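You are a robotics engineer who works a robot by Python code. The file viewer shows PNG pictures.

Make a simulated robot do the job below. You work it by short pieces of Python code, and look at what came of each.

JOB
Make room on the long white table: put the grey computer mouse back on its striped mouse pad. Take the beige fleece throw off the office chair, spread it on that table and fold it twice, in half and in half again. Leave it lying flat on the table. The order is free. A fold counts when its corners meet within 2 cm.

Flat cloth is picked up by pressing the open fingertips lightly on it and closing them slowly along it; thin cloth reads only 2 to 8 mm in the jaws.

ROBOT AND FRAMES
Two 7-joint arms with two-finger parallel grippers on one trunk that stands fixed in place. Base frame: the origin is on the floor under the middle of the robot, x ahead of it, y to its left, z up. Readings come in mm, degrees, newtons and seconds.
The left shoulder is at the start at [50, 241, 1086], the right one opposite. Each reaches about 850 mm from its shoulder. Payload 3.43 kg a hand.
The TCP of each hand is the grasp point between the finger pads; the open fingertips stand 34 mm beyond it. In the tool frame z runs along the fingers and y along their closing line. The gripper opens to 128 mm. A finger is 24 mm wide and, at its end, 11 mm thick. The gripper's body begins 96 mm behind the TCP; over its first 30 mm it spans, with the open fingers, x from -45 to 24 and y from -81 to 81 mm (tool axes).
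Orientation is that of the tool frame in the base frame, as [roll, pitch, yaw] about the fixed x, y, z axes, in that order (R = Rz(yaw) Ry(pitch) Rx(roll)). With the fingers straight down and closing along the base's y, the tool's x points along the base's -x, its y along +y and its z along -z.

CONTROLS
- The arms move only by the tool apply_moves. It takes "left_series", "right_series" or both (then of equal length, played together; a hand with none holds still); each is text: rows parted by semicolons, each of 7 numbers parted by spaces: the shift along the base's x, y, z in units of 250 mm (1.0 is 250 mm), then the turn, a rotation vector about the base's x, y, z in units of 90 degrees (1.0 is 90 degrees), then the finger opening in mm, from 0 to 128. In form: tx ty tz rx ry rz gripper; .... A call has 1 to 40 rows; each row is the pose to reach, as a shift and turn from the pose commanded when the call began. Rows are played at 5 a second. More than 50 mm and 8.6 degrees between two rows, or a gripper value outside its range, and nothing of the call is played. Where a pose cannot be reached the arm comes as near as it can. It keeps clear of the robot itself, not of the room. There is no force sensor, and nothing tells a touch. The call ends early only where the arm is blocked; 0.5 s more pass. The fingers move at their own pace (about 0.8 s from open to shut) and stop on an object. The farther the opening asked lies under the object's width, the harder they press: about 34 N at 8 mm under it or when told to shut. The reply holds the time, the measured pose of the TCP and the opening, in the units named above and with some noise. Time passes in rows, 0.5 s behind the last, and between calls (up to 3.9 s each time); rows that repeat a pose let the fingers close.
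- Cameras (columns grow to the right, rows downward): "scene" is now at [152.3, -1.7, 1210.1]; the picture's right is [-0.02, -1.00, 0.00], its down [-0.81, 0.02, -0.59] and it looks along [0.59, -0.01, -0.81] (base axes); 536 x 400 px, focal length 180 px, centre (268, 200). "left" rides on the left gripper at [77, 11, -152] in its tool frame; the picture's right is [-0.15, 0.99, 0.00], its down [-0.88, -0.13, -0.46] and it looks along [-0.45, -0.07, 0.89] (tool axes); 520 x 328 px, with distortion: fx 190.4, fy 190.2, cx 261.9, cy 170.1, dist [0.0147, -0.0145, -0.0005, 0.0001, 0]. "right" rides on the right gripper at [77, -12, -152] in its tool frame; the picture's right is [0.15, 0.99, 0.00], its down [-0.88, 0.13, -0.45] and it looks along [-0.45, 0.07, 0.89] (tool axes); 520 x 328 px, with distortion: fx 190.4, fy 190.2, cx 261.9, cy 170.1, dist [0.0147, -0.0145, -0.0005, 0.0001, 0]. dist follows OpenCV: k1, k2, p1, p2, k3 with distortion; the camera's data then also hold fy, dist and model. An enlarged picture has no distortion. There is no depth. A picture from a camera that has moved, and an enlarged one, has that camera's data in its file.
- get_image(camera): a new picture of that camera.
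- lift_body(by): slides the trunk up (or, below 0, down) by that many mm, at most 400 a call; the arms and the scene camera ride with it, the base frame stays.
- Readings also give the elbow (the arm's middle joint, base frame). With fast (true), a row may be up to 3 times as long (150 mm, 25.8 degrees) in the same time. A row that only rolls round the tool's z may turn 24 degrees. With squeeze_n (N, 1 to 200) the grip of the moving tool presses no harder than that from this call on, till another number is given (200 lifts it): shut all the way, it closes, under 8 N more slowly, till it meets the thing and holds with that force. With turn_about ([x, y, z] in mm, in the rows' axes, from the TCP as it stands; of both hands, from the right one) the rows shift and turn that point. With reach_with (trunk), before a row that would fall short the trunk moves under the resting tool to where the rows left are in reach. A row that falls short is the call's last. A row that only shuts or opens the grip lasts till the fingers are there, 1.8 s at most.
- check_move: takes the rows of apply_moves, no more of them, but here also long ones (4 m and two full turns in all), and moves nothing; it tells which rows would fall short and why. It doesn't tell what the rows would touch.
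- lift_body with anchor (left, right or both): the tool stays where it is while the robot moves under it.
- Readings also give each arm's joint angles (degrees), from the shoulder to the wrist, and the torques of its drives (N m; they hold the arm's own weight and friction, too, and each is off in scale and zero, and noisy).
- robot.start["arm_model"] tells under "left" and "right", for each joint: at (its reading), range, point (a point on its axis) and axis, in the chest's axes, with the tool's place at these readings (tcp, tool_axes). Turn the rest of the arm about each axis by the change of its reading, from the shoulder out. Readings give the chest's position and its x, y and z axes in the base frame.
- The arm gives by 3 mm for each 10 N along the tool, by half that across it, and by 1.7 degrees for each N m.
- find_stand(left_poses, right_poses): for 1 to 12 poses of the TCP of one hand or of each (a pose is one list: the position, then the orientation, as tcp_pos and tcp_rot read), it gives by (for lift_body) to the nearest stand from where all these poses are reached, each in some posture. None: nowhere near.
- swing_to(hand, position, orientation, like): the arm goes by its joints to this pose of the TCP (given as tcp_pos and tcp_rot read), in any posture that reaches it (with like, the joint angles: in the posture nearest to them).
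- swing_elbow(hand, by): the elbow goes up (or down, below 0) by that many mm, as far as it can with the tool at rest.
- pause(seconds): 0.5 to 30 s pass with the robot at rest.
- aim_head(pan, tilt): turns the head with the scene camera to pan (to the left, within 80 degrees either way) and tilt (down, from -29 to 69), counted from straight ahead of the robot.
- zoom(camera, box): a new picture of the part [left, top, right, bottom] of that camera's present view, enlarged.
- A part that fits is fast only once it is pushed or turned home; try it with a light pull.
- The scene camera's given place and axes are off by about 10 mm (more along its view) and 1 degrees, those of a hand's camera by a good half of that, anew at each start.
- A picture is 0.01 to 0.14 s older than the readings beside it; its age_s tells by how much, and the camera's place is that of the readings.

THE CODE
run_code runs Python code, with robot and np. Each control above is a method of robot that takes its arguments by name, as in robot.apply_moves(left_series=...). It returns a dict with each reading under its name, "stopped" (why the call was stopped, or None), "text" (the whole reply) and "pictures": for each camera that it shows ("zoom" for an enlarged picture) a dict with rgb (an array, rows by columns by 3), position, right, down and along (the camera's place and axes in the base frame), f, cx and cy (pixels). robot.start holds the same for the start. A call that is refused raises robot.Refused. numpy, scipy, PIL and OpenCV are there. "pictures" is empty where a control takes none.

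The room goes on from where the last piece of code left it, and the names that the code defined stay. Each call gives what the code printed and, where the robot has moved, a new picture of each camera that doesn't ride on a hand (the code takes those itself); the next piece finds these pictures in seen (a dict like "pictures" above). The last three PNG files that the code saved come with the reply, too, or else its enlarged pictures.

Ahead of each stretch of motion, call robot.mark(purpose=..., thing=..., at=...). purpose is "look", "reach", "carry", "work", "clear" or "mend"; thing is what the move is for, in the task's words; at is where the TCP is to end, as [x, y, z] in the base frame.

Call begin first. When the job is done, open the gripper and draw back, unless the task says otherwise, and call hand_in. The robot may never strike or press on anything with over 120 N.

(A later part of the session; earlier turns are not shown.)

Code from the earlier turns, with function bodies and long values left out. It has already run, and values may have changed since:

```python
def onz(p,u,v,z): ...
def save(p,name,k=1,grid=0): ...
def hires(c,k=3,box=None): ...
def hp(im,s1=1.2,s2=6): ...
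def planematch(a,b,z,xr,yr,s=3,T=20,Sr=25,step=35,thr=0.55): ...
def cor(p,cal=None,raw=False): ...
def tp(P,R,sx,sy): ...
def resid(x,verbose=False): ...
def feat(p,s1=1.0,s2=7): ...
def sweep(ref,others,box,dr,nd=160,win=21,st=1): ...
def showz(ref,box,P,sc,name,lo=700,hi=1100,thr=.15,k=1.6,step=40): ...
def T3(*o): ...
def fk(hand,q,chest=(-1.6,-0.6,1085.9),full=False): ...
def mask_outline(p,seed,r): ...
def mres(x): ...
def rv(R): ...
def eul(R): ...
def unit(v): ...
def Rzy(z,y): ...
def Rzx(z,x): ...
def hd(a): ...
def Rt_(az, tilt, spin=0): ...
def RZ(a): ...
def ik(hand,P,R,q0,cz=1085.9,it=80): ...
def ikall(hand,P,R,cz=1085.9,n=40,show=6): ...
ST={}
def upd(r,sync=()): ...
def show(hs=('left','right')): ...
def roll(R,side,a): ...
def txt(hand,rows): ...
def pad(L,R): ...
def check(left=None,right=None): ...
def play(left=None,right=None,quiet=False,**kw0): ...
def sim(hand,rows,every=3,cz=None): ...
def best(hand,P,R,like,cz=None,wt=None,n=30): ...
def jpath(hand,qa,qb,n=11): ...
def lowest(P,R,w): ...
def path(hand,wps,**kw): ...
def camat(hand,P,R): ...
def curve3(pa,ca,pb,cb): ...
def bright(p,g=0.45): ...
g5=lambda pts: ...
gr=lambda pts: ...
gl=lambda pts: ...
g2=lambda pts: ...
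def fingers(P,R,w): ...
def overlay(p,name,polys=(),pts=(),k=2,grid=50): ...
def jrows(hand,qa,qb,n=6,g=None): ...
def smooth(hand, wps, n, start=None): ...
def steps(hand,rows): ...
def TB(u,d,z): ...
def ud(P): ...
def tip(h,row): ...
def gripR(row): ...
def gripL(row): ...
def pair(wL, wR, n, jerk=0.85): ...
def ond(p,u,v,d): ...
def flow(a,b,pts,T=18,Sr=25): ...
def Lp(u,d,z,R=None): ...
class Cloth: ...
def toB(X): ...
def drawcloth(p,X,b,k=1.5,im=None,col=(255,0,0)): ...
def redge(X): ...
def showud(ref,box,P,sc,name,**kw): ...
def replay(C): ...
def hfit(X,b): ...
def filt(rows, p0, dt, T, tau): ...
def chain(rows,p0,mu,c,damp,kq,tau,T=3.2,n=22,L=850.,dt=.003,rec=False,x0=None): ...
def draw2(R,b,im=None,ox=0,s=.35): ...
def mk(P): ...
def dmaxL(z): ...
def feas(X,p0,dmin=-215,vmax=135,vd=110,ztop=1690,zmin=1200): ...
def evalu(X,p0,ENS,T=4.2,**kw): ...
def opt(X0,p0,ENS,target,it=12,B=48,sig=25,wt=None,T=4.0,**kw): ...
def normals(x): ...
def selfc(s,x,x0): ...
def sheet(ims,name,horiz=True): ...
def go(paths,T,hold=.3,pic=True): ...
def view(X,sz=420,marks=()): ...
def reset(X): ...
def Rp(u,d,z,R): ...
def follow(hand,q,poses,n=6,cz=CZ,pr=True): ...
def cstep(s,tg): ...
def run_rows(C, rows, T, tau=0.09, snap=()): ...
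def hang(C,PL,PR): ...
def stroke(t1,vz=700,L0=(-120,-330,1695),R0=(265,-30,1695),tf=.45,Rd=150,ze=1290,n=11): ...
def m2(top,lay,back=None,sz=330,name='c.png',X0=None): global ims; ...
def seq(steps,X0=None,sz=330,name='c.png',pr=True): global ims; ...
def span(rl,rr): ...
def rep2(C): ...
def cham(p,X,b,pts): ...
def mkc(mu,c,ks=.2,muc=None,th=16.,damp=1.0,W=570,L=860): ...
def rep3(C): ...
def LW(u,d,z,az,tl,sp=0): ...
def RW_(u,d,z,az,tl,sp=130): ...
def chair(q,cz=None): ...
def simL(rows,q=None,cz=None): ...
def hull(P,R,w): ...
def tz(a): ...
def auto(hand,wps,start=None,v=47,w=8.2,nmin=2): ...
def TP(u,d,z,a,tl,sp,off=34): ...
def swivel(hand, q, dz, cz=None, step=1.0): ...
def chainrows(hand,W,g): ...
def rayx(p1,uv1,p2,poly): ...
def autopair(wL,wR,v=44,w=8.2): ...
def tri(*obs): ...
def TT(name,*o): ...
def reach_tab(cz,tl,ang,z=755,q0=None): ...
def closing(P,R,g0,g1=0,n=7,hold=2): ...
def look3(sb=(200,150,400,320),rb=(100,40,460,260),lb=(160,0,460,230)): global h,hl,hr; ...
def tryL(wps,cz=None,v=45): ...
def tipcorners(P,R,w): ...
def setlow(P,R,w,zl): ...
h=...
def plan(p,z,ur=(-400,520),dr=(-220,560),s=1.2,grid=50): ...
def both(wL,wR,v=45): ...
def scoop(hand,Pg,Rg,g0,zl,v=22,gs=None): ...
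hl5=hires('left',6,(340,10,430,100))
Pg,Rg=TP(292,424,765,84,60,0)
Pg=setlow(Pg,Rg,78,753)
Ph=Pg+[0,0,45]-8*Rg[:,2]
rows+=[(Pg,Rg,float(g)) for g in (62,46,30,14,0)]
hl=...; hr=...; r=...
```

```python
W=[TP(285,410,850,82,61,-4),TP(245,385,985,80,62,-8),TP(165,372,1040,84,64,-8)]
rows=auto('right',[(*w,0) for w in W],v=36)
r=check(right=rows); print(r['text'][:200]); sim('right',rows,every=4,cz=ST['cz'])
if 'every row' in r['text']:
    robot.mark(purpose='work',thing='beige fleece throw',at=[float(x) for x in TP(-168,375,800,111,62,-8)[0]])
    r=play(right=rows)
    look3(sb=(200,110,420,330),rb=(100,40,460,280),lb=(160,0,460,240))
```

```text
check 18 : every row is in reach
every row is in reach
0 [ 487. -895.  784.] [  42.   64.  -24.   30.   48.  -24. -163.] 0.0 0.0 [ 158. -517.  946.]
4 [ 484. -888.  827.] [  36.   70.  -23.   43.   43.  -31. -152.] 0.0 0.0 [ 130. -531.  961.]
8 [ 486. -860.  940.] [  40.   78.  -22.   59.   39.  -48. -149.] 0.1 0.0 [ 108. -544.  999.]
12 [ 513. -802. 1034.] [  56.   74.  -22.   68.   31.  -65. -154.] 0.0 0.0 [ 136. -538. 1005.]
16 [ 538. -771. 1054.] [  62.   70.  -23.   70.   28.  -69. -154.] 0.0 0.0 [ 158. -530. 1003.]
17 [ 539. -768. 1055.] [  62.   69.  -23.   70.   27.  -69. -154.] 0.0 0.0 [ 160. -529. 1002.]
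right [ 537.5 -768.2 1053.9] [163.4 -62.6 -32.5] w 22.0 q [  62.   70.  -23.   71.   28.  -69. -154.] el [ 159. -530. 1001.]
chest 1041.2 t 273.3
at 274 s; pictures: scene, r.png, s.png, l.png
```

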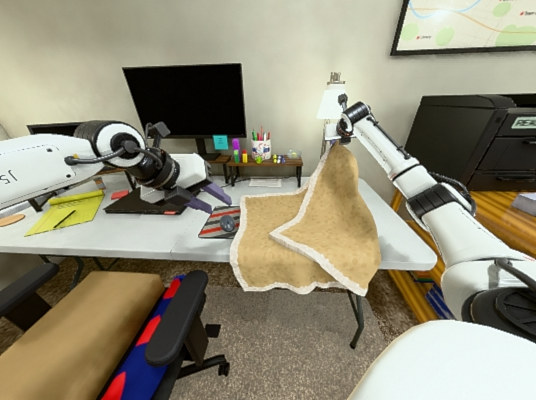

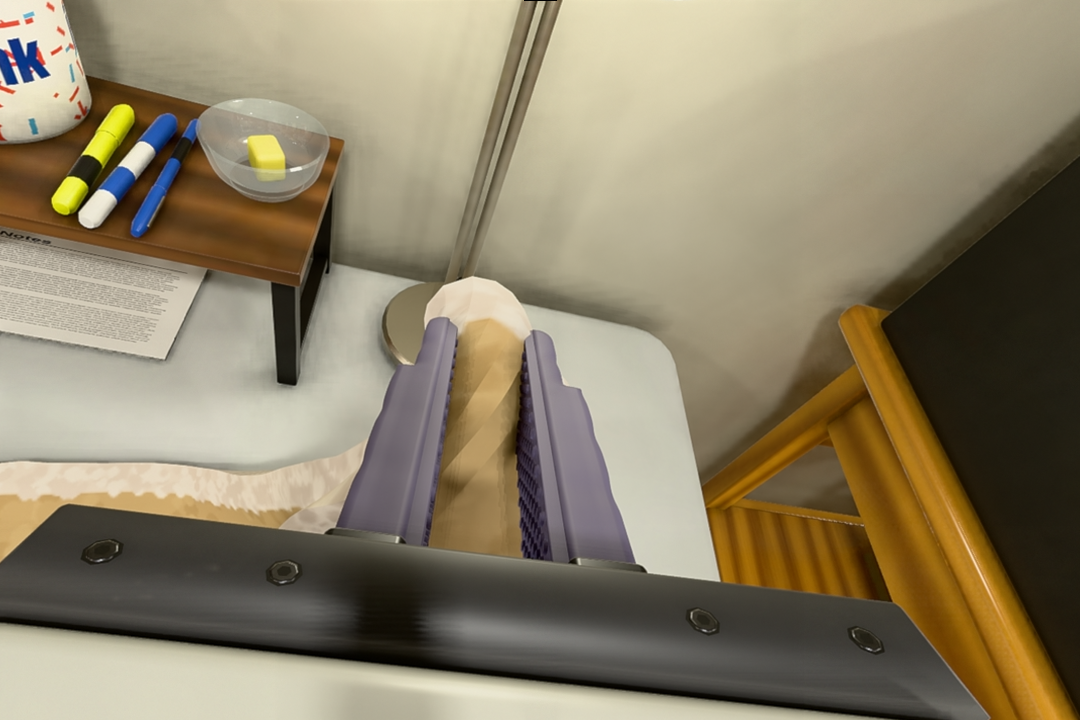

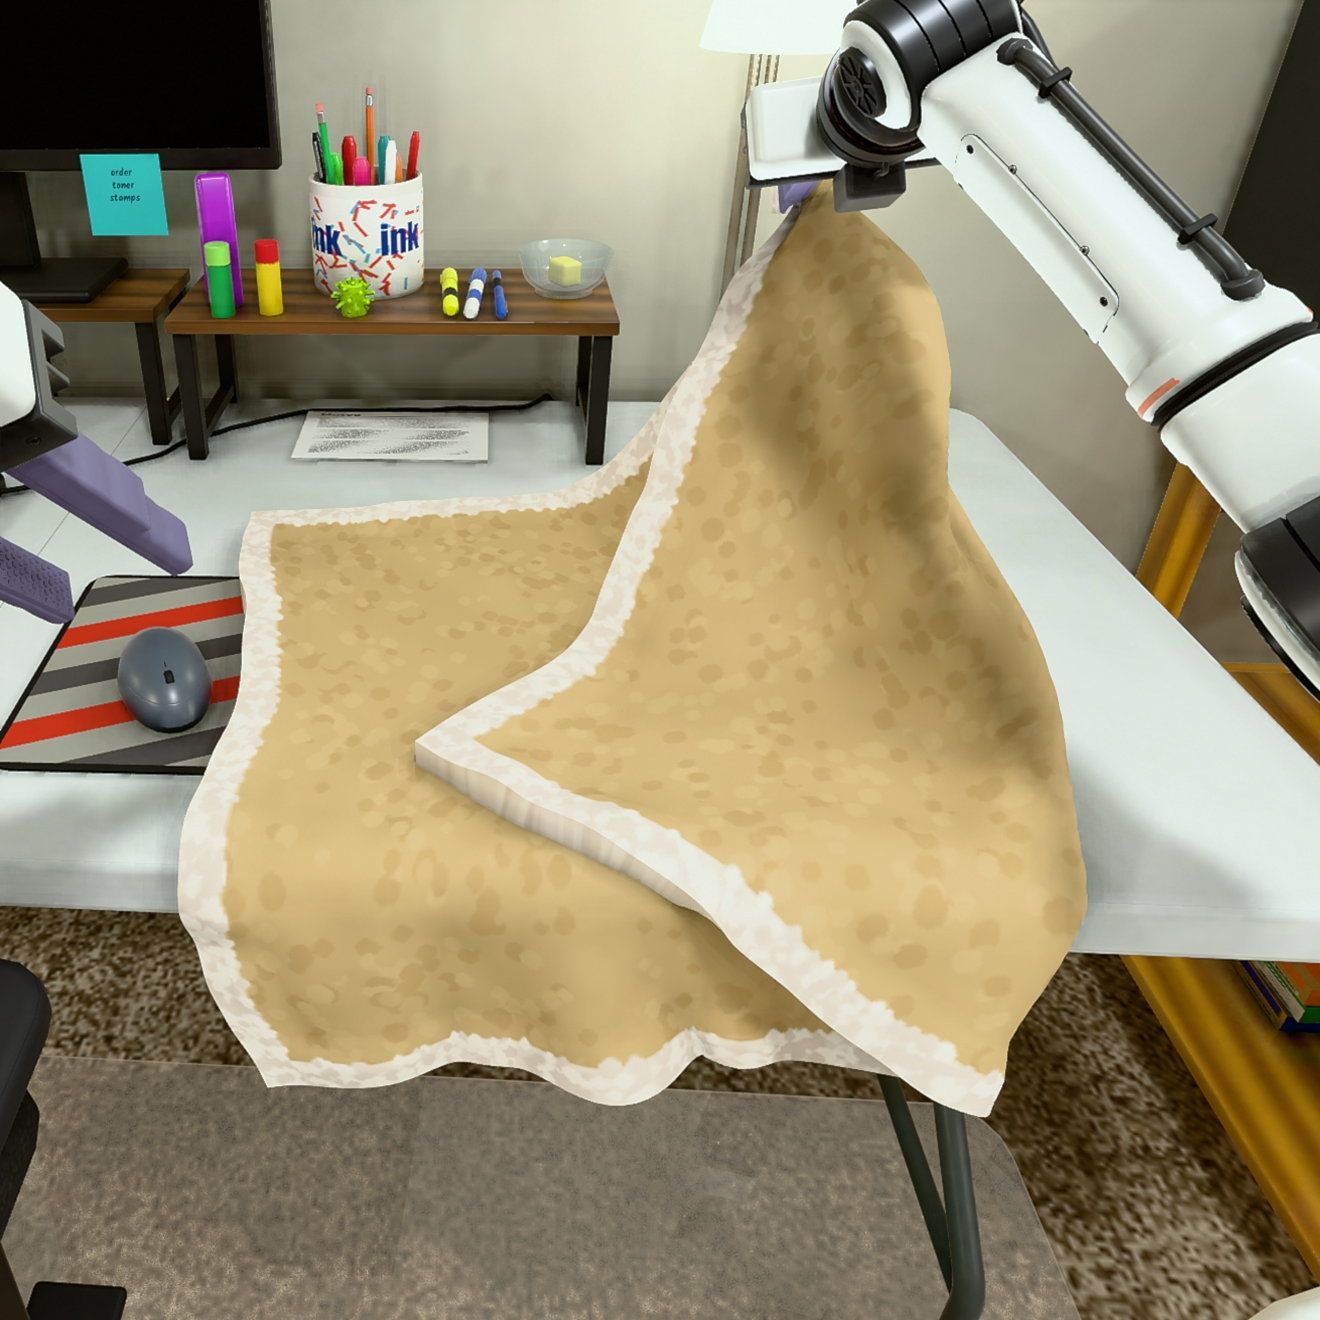

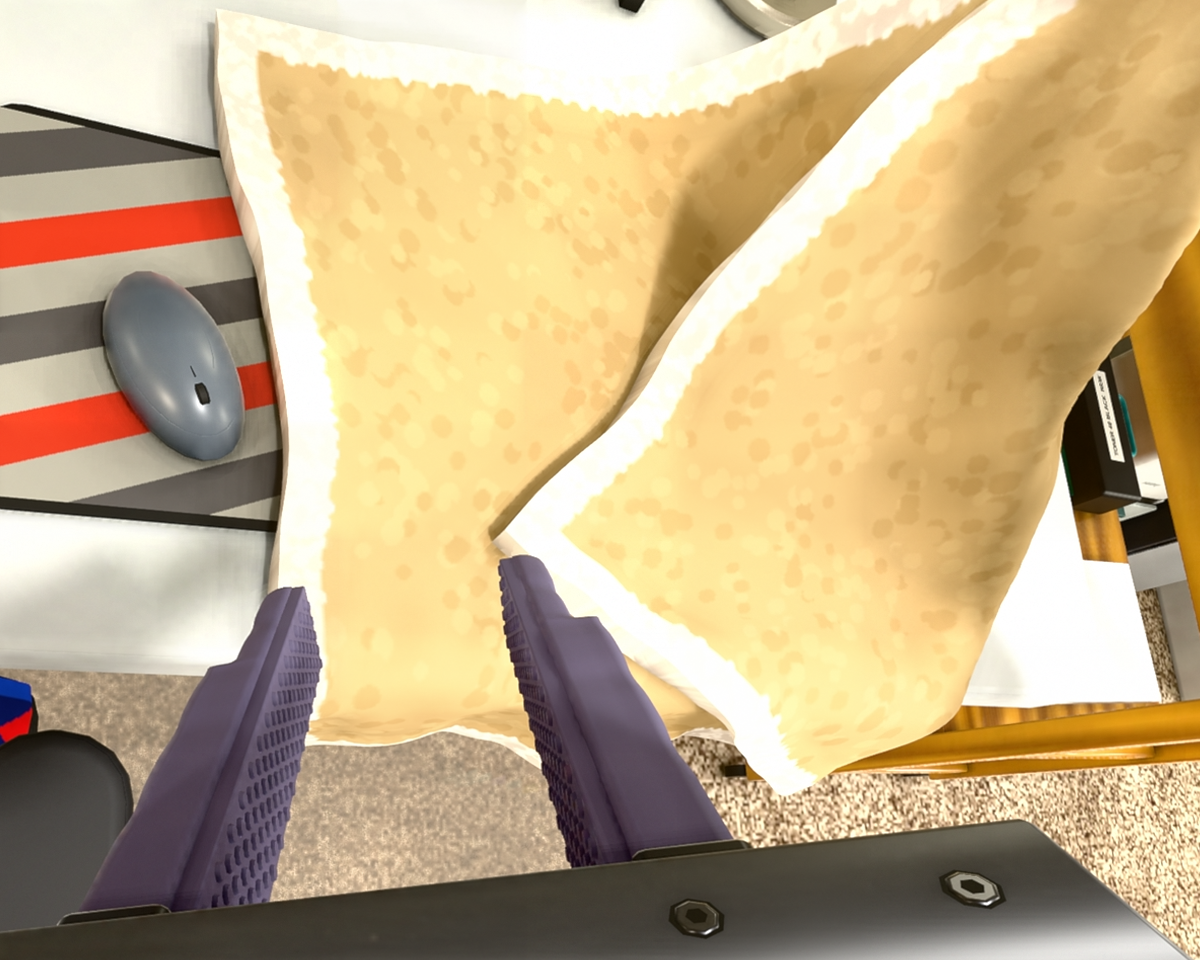

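```python
W=[TP(20,388,1000,97,64,-6),TP(-120,392,910,108,64,-4),TP(-200,380,835,114,64,-2)]
rows=auto('right',[(*w,0) for w in W],v=34)
r=check(right=rows); print(r['text'][:200]); sim('right',rows,every=4,cz=ST['cz'])
if 'every row' in r['text']:
    r=play(right=rows)
    look3(sb=(200,150,420,330),rb=(100,40,460,280),lb=(160,0,460,240))
```

```text
check 23 : every row is in reach
every row is in reach
0 [ 542. -766. 1054.] [  62.   69.  -24.   70.   27.  -69. -154.] 0.1 0.0 [ 161. -529. 1003.]
4 [ 567. -747. 1049.] [  64.   66.  -25.   69.   27.  -68. -155.] 0.0 0.0 [ 176. -522.  998.]
8 [ 635. -693. 1022.] [  65.   58.  -27.   65.   26.  -63. -156.] 0.0 0.0 [ 212. -500.  985.]
12 [ 720. -619.  956.] [  65.   46.  -30.   55.   24.  -52. -157.] 0.0 0.0 [ 257. -459.  964.]
16 [ 773. -558.  887.] [  65.   37.  -33.   44.   23.  -40. -158.] 0.0 0.0 [ 287. -418.  949.]
20 [ 791. -533.  855.] [  65.   32.  -34.   37.   23.  -34. -159.] 0.1 0.0 [ 299. -398.  944.]
22 [ 794. -529.  850.] [  65.   31.  -34.   36.   23.  -33. -159.] 0.0 0.0 [ 301. -394.  944.]
right [ 793.  -527.9  849.8] [174.8 -64.  -15.4] w 22.2 q [  65.   32.  -35.   37.   22.  -34. -157.] el [ 296. -398.  942.]
chest 1041.2 t 278.5
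at 279 s; pictures: scene, r.png, s.png, l.png
```

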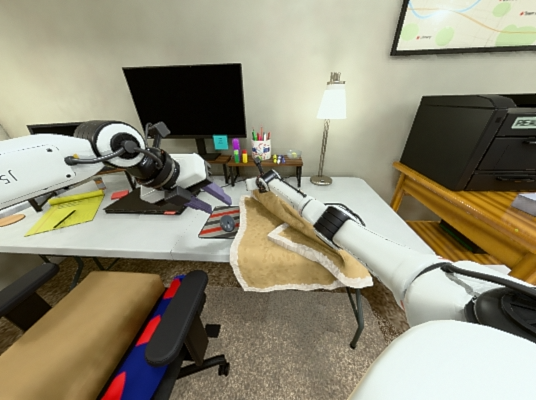

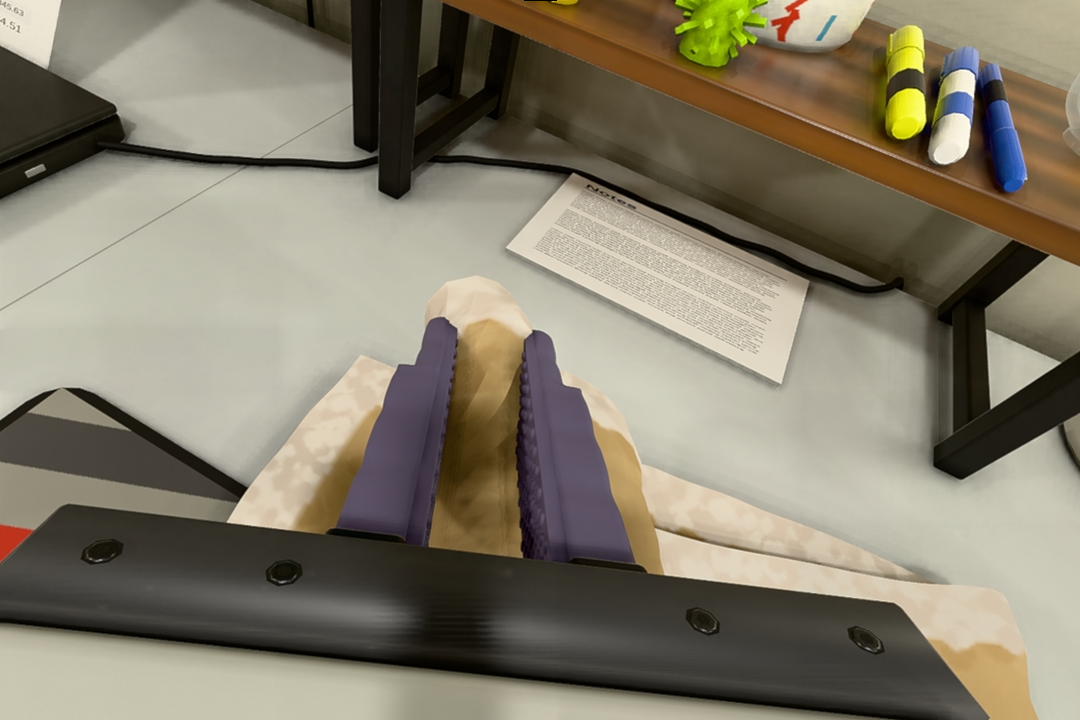

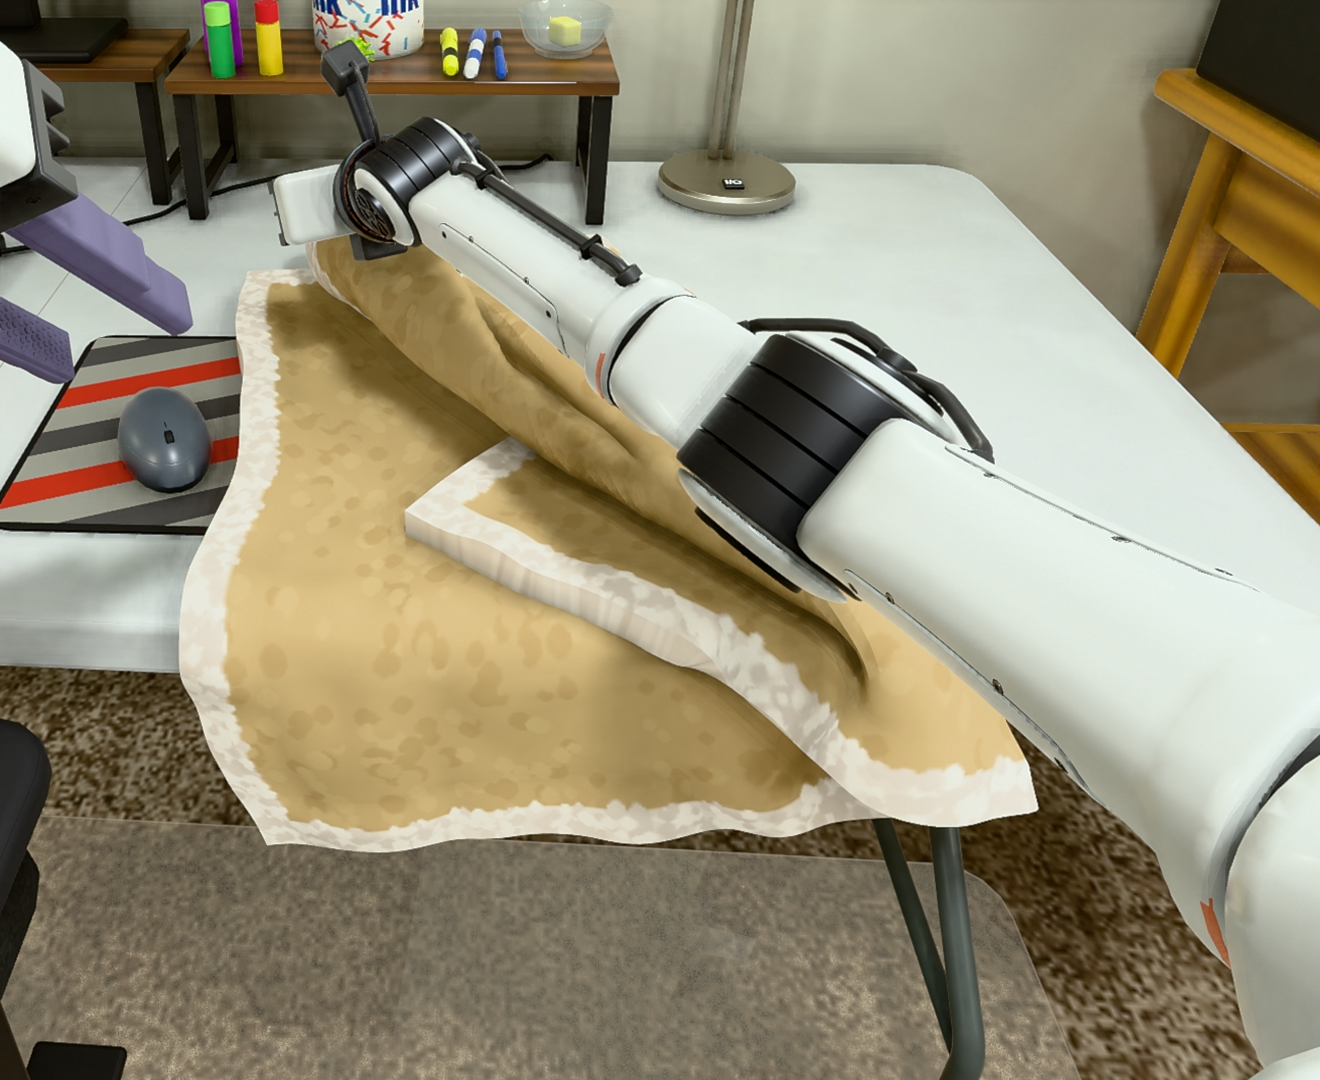

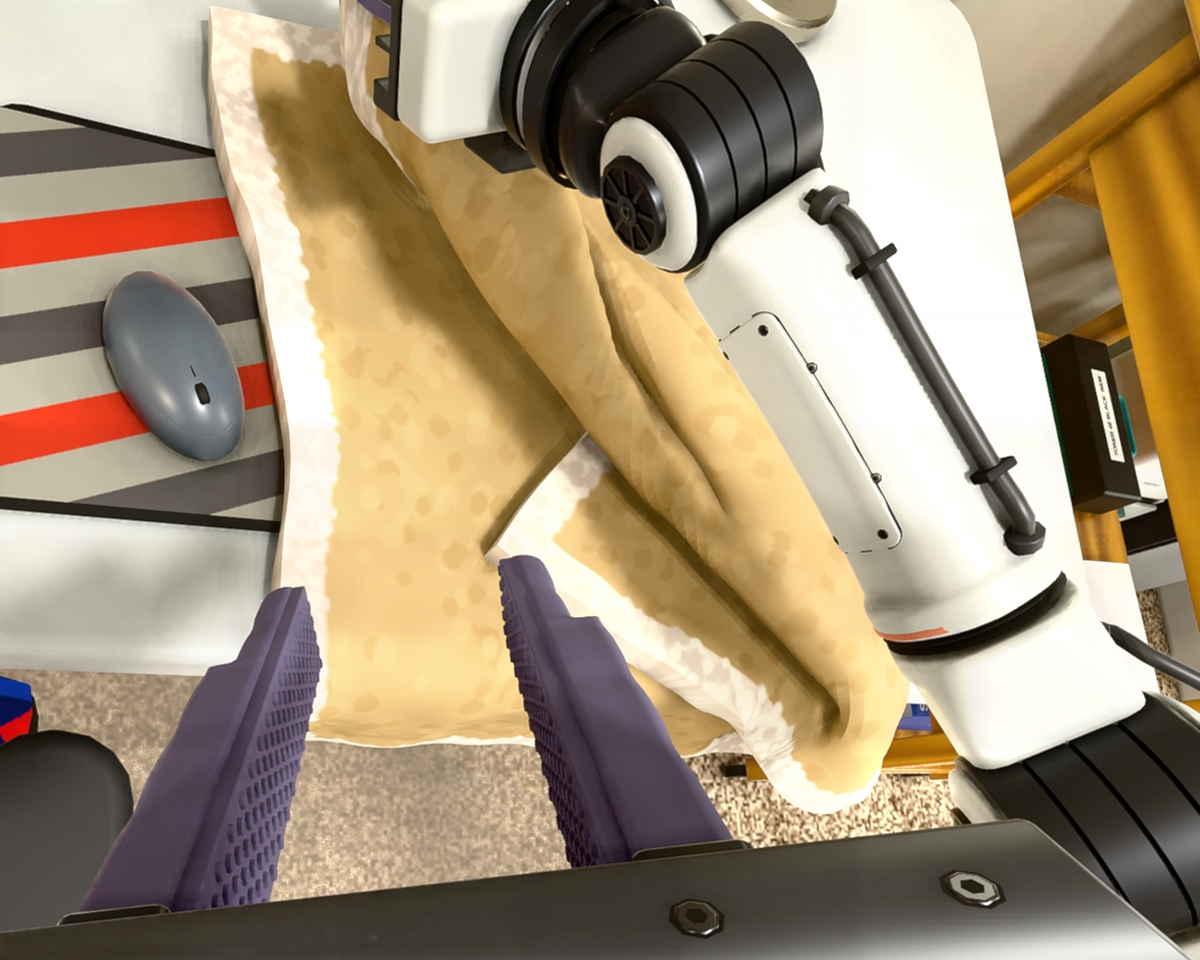

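```python
TT('D',(h,406,511),(hl,497,548))
TT('D inner',(h,466,502),(hl,556,537))
TT('B',(h,247,272),(hl,212,7),(hr,360,355))
for z in (782,800): print(z,'R',[np.round(ud(onz(cor(hr),u,v,z)))[:2] for u,v in [(655,530),(800,555),(930,582),(1000,590),(1028,700)]])
print('lower far',[np.round(ud(onz(cor(hr),u,v,761)))[:2] for u,v in [(645,465),(800,520),(930,578)]])
print('D edges',[np.round(ud(onz(cor(hl),u,v,782)))[:2] for u,v in [(497,548),(540,485),(585,437)]],[np.round(ud(onz(cor(h),u,v,782)))[:2] for u,v in [(406,511),(460,540),(540,572),(620,600)]])
for az,tl in ((-75,62),(-75,68),(-70,66),(-80,70)):
    for (u,d) in ((-78,70),):
        Pg,Rg=LW(u,d,772,az,tl,0)
        Ph=Pg+[0,0,45]-15*Rg[:,2]
        rows,q,wo,cl=tryL([(Ph,Rg,70),(Pg,Rg,70)])
        print(az,tl,u,d,np.round(q),round(wo,1),cl)
```

```text
D [-108.   70.  773.] [0.2 0.2]
D inner [-71.  79. 774.] [0.6 0.6]
B [-271.  397.  761.] [1.3 1.2 0.2]
782 R [array([-109.,  379.]), array([-50., 403.]), array([  4., 424.]), array([ 34., 438.]), array([ 43., 394.])]
800 R [array([-113.,  367.]), array([-59., 390.]), array([ -9., 408.]), array([ 18., 422.]), array([ 26., 382.])]
lower far [array([-120.,  422.]), array([-43., 438.]), array([ 20., 444.])]
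D edges [array([-112.,   66.]), array([-83., 107.]), array([-51., 141.])] [array([-107.,   60.]), array([-74.,  36.]), array([-29.,  12.]), array([12., -7.])]
-75 62 -78 70 [ 68. -23. -85.  40. -93.  23. -23.] 29.2 109
-75 68 -78 70 [ 67. -23. -90.  40. -73.  15. -41.] 10.2 92
-70 66 -78 70 [  64.  -23.  -84.   43. -109.   18.  -10.] 18.9 109
-80 70 -78 70 [ 67. -23. -90.  36. -47.  19. -68.] 16.2 80
at 279 s; pictures: none, as the robot has not moved
```

```python
W0=TP(-204,378,800,114,63,-2)
rows=auto('right',[(*W0,0)],v=18)+[(*W0,62.)]
W1=TP(-185,365,880,111,60,0); W2=TP(-20,365,900,100,56,0)
rows+=auto('right',[(*W1,62),(*W2,76)],start=(W0[0],W0[1],62.),v=40)
r=check(right=rows); print(r['text'][:200]); sim('right',rows,every=4,cz=ST['cz'])
if 'every row' in r['text']:
    robot.mark(purpose='work',thing='beige fleece throw',at=[float(x) for x in W0[0]])
    r=play(right=rows[:3+0] if False else rows[:len(auto('right',[(*W0,0)],v=18))+1])
    robot.mark(purpose='reach',thing='beige fleece throw',at=[float(x) for x in W2[0]])
    r=play(right=auto('right',[(*W1,62),(*W2,76)],v=40))
    look3(sb=(200,150,420,330),rb=(60,60,460,280),lb=(160,0,460,240))
```

```text
check 15 : every row is in reach
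every row is in reach
0 [ 795. -526.  833.] [  65.   31.  -35.   33.   23.  -31. -158.] 0.0 0.0 [ 303. -389.  942.]
4 [ 794. -524.  828.] [  66.   30.  -35.   32.   23.  -31. -158.] 0.1 0.0 [ 305. -387.  942.]
8 [ 745. -548.  910.] [  65.   39.  -33.   55.   22.  -56. -149.] 0.0 0.0 [ 279. -430.  952.]
12 [ 670. -631.  919.] [  58.   52.  -28.   65.   27.  -62. -149.] 0.0 0.0 [ 227. -480.  951.]
14 [ 661. -640.  919.] [  57.   53.  -27.   65.   28.  -62. -149.] 0.0 0.0 [ 220. -485.  952.]
right [ 795.2 -523.8  813.8] [175.2 -62.9 -15.8] w 61.9 q [  65.   30.  -36.   31.   22.  -29. -158.] el [ 307. -383.  940.]
chest 1041.2 t 279.6
right [ 660.9 -639.1  918.1] [179.5 -55.9 -34.4] w 75.8 q [  56.   53.  -25.   66.   27.  -63. -150.] el [ 221. -483.  949.]
chest 1041.3 t 282.4
at 282 s; pictures: scene, r.png, s.png, l.png
```

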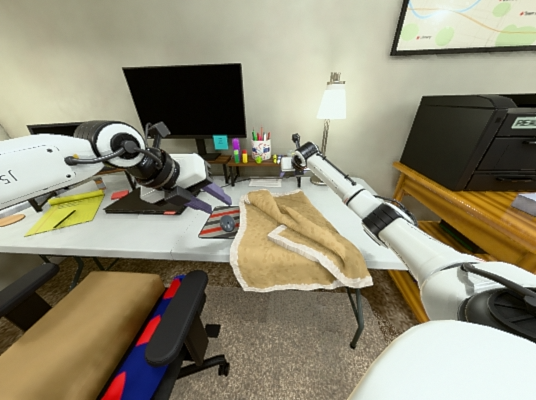

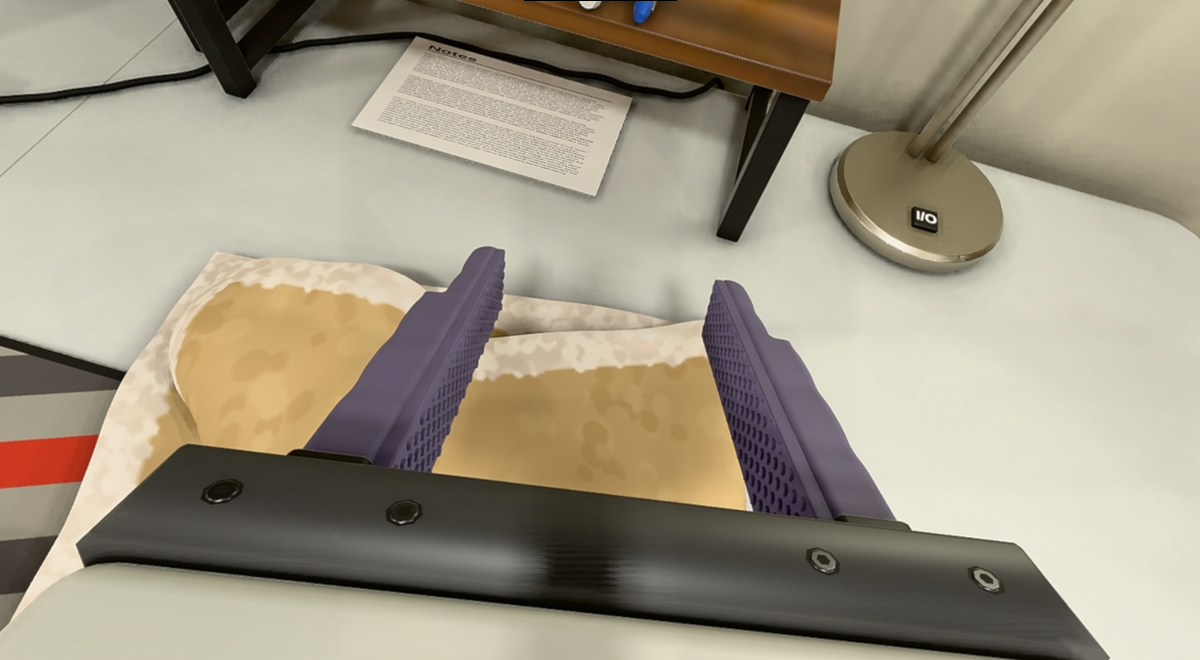

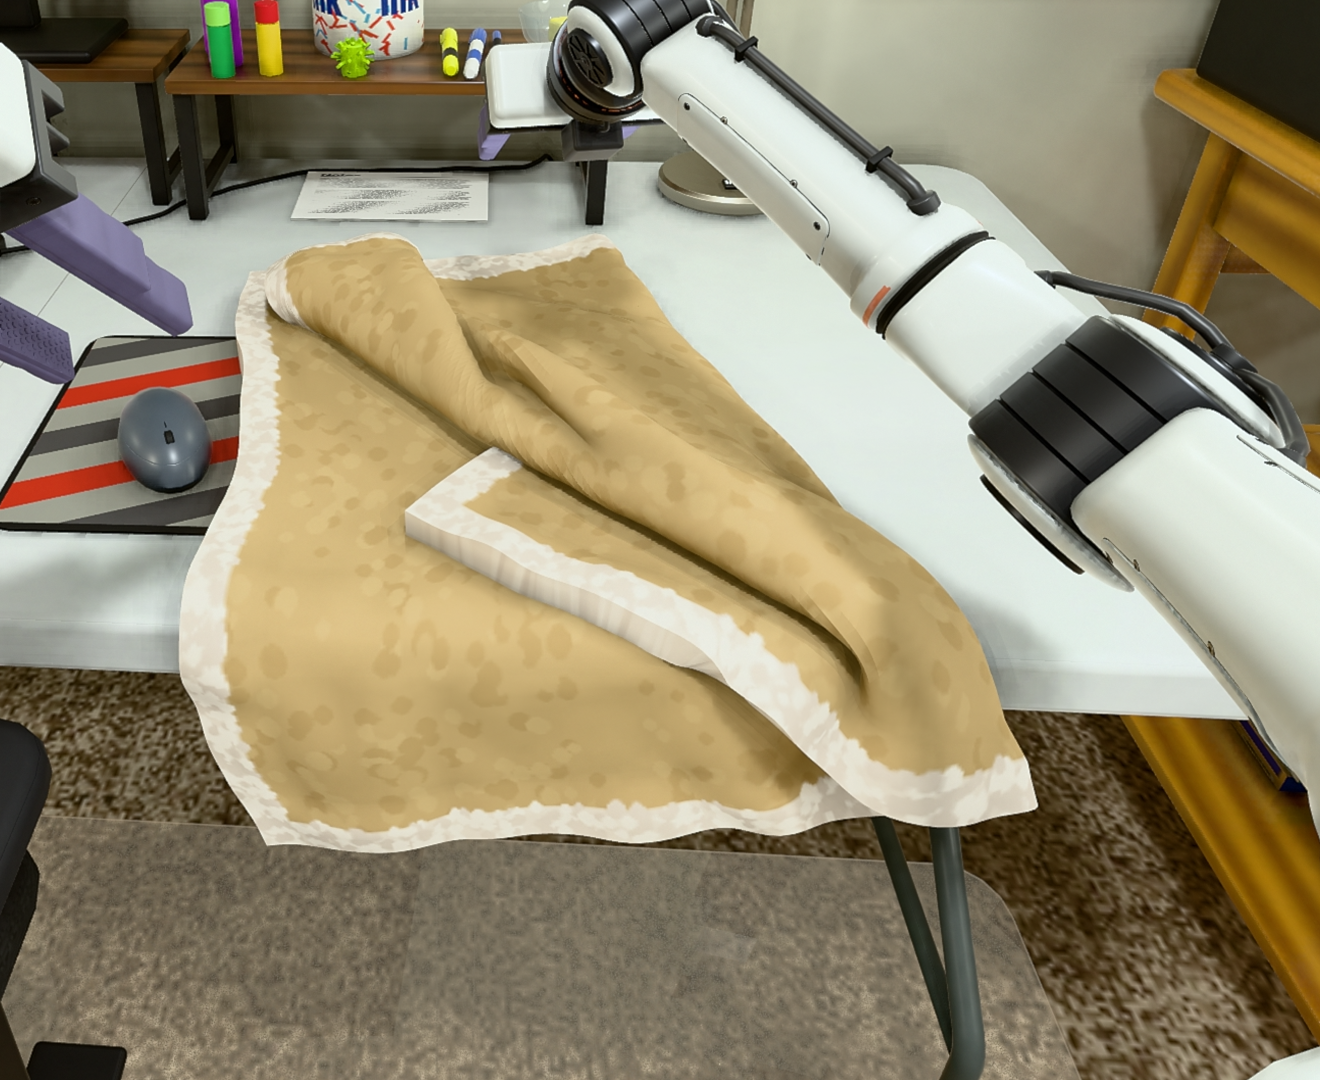

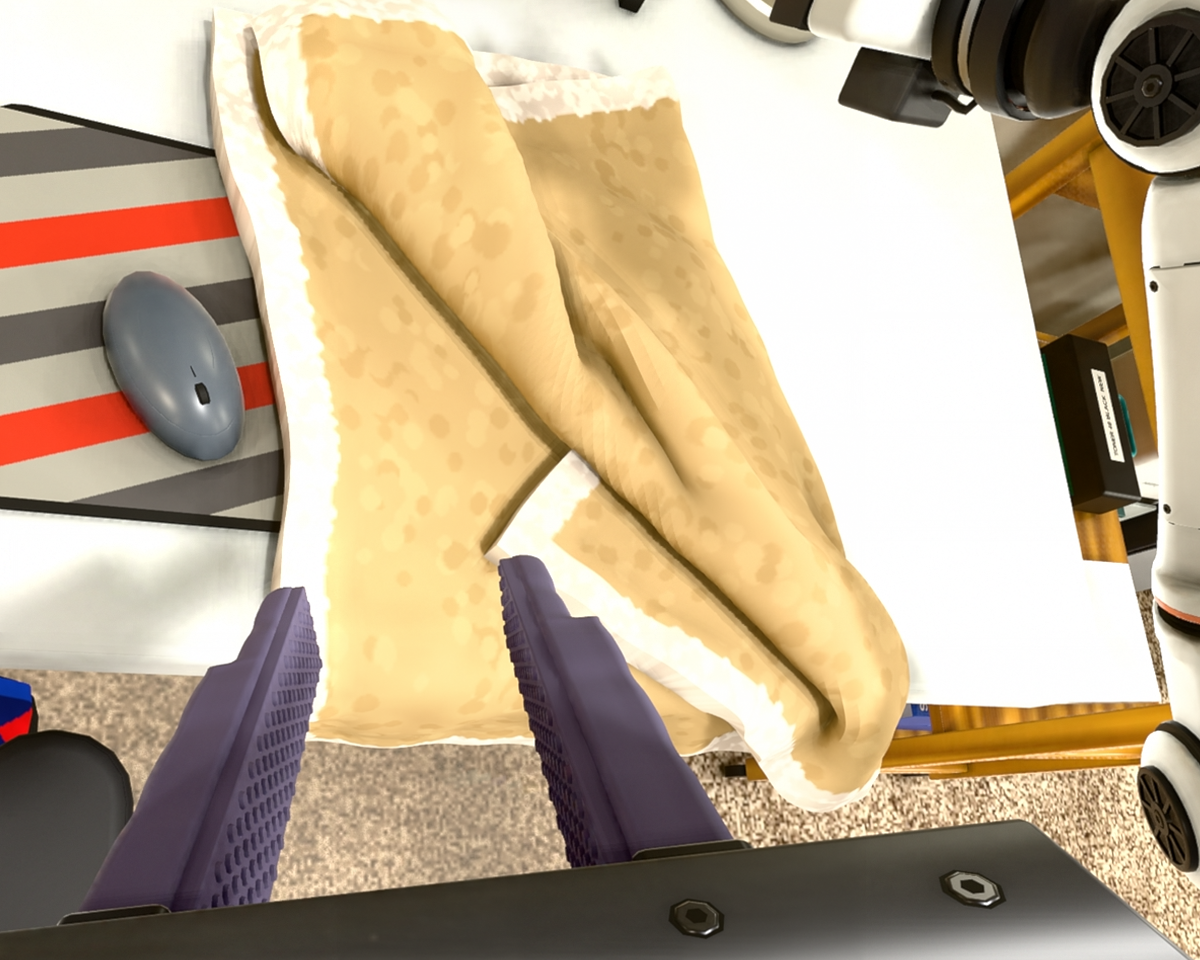

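```python
TT('crease top',(h,603,234),(hl,665,70))
TT('upper inner',(h,540,266),(hl,590,112))
for z in (782,790): print(z,[np.round(ud(onz(cor(hr),u,v,z)))[:2] for u,v in [(490,337),(600,330),(700,321),(600,369)]])
Pg,Rg=TP(-22,397,780,102,54,0); Pg=setlow(Pg,Rg,76,770)
print(np.round([ud(x) for x in tipcorners(Pg,Rg,76)]).tolist()); print(np.round(hull(Pg,Rg,76)[4:8]).tolist())
overlay(hr,'r.png',fingers(Pg,Rg,76),(),1,0)
Ph=Pg+[0,0,35]-5*Rg[:,2]
rows=auto('right',[(Ph,Rg,76),(Pg,Rg,76)],v=28)
rows+=[(Pg,Rg,float(g)) for g in (62,46,30,14,0)]
r=check(right=rows); print(r['text'][:200])
```

```text
crease top [ 43. 445. 777.] [0.7 0.7]
upper inner [-14. 403. 766.] [1.2 1.2]
782 [array([-83., 388.]), array([-24., 413.]), array([ 32., 438.]), array([-17., 388.])]
790 [array([-81., 384.]), array([-24., 408.]), array([ 31., 433.]), array([-17., 384.])]
[[-58.0, 382.0, 770.0], [-68.0, 380.0, 770.0], [17.0, 398.0, 770.0], [27.0, 400.0, 770.0], [-61.0, 396.0, 789.0], [-71.0, 394.0, 789.0], [14.0, 412.0, 789.0], [24.0, 414.0, 789.0]]
[[-74.0, 251.0, 820.0], [-63.0, 201.0, 857.0], [85.0, 285.0, 820.0], [95.0, 234.0, 857.0]]
check 13 : every row is in reach
every row is in reach
at 282 s; pictures: scene, r.png
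```

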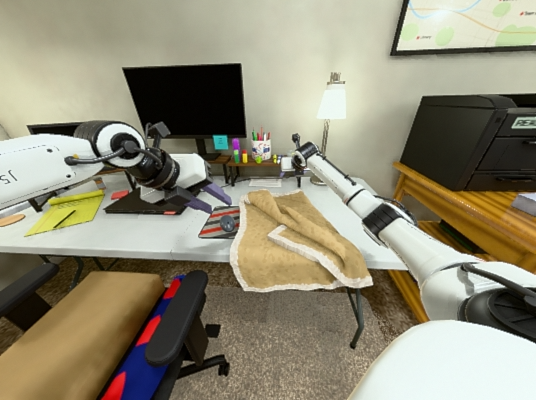

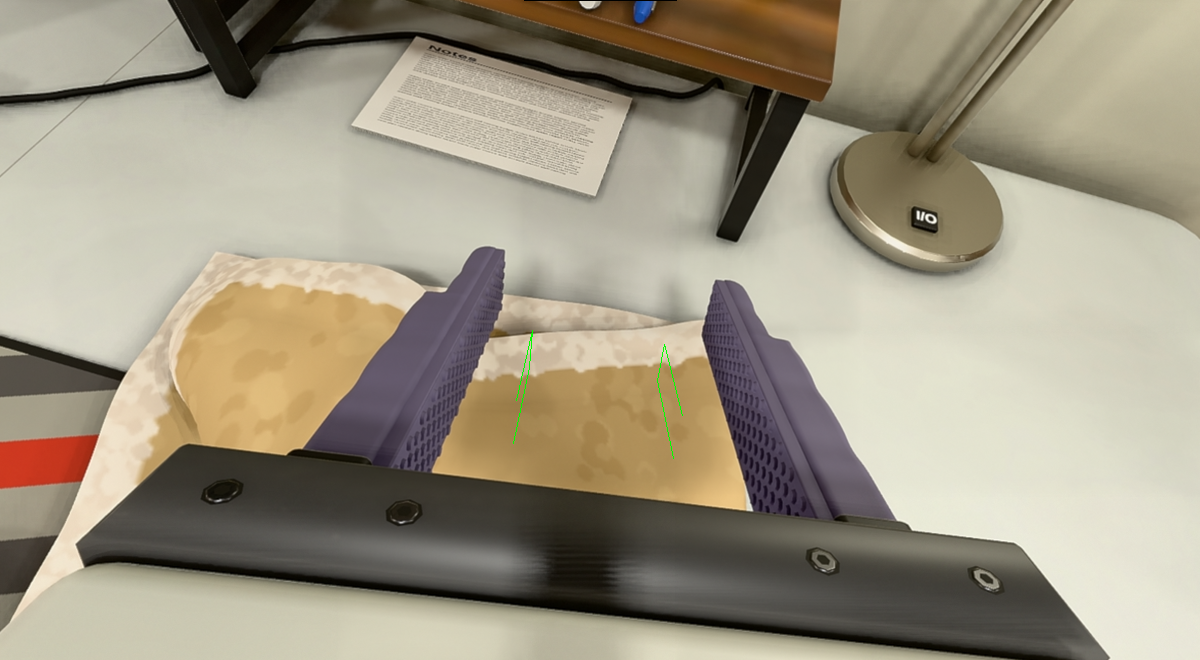

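```python
Pg,Rg=TP(-22,397,780,102,54,0); Pg=setlow(Pg,Rg,78,764)
Ph=Pg+[0,0,35]-5*Rg[:,2]
rows=auto('right',[(Ph,Rg,78),(Pg,Rg,78)],v=28)
rows+=[(Pg,Rg,float(g)) for g in (64,48,32,16,0)]
robot.mark(purpose='reach',thing='beige fleece throw',at=[float(x) for x in Pg])
r=play(right=rows)
hr=hires('right',4,(130,40,400,250)); hr['cam']='right'; save(hr,'r.png',1,False)
hl=hires('left',6,(240,0,400,100)); hl['cam']='left'; save(hl,'l.png',1,False)
```

```text
right [ 685.4 -660.1  792.8] [179.4 -54.2 -32.5] w 20.2 q [  54.   46.  -28.   44.   29.  -43. -156.] el [ 242. -455.  923.]
chest 1041.3 t 288.7
at 289 s; pictures: scene, r.png, l.png
```

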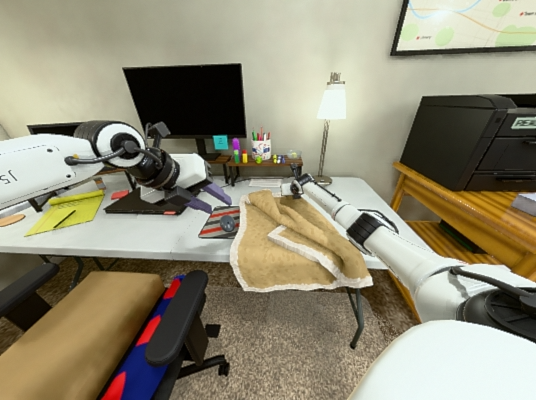

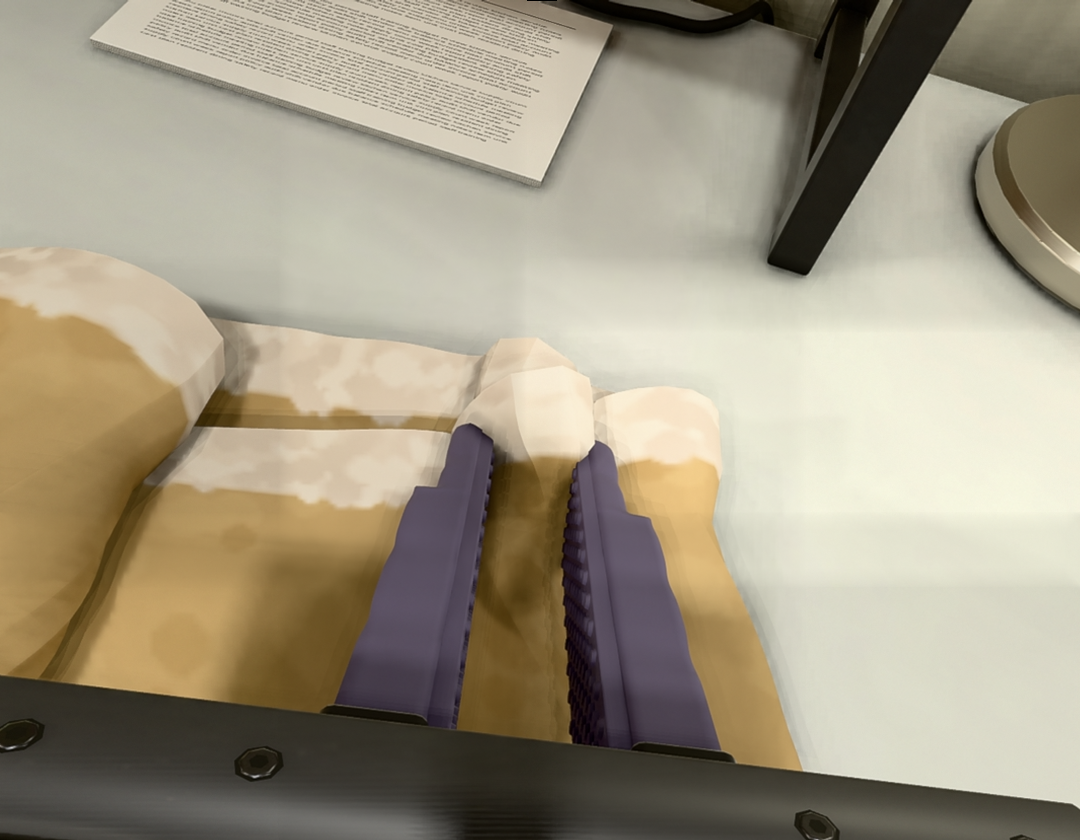

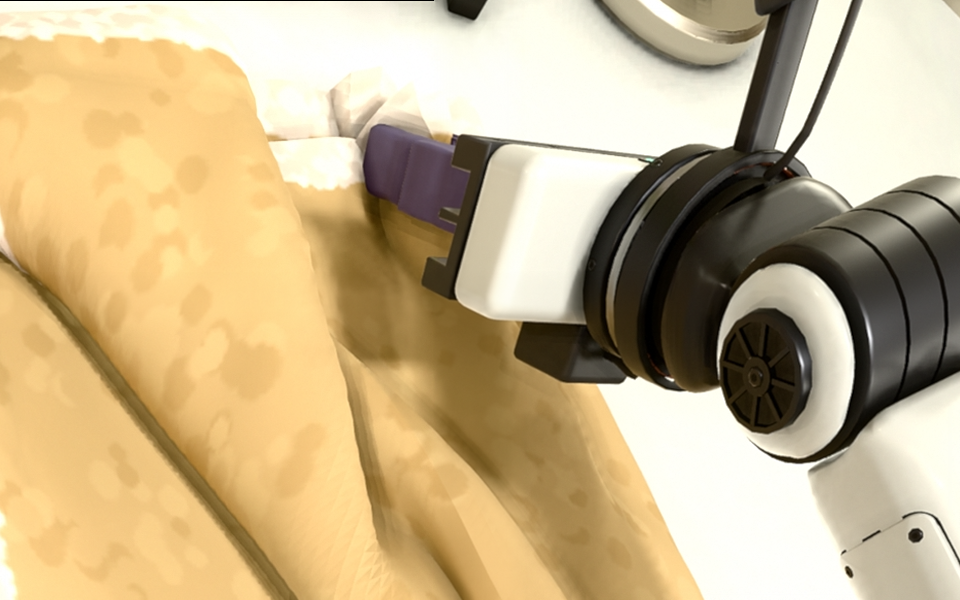

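```python
W=[TP(-10,400,820,101,56,0),TP(110,412,835,92,58,0)]
rows=auto('right',[(*w,0) for w in W],v=28)
r=check(right=rows); print(r['text'][:200])
if 'every row' in r['text']:
    robot.mark(purpose='work',thing='beige fleece throw',at=[float(x) for x in TP(285,410,790,80,58,0)[0]])
    r=play(right=rows)
    look3(sb=(200,150,420,330),rb=(60,60,460,280),lb=(160,0,460,240))
```

```text
check 11 : every row is in reach
every row is in reach
right [ 604.6 -759.9  851.4] [179.2 -58.  -42. ] w 19.1 q [  46.   58.  -21.   54.   29.  -46. -150.] el [ 182. -499.  940.]
chest 1040.8 t 291.3
at 292 s; pictures: scene, r.png, s.png, l.png
```

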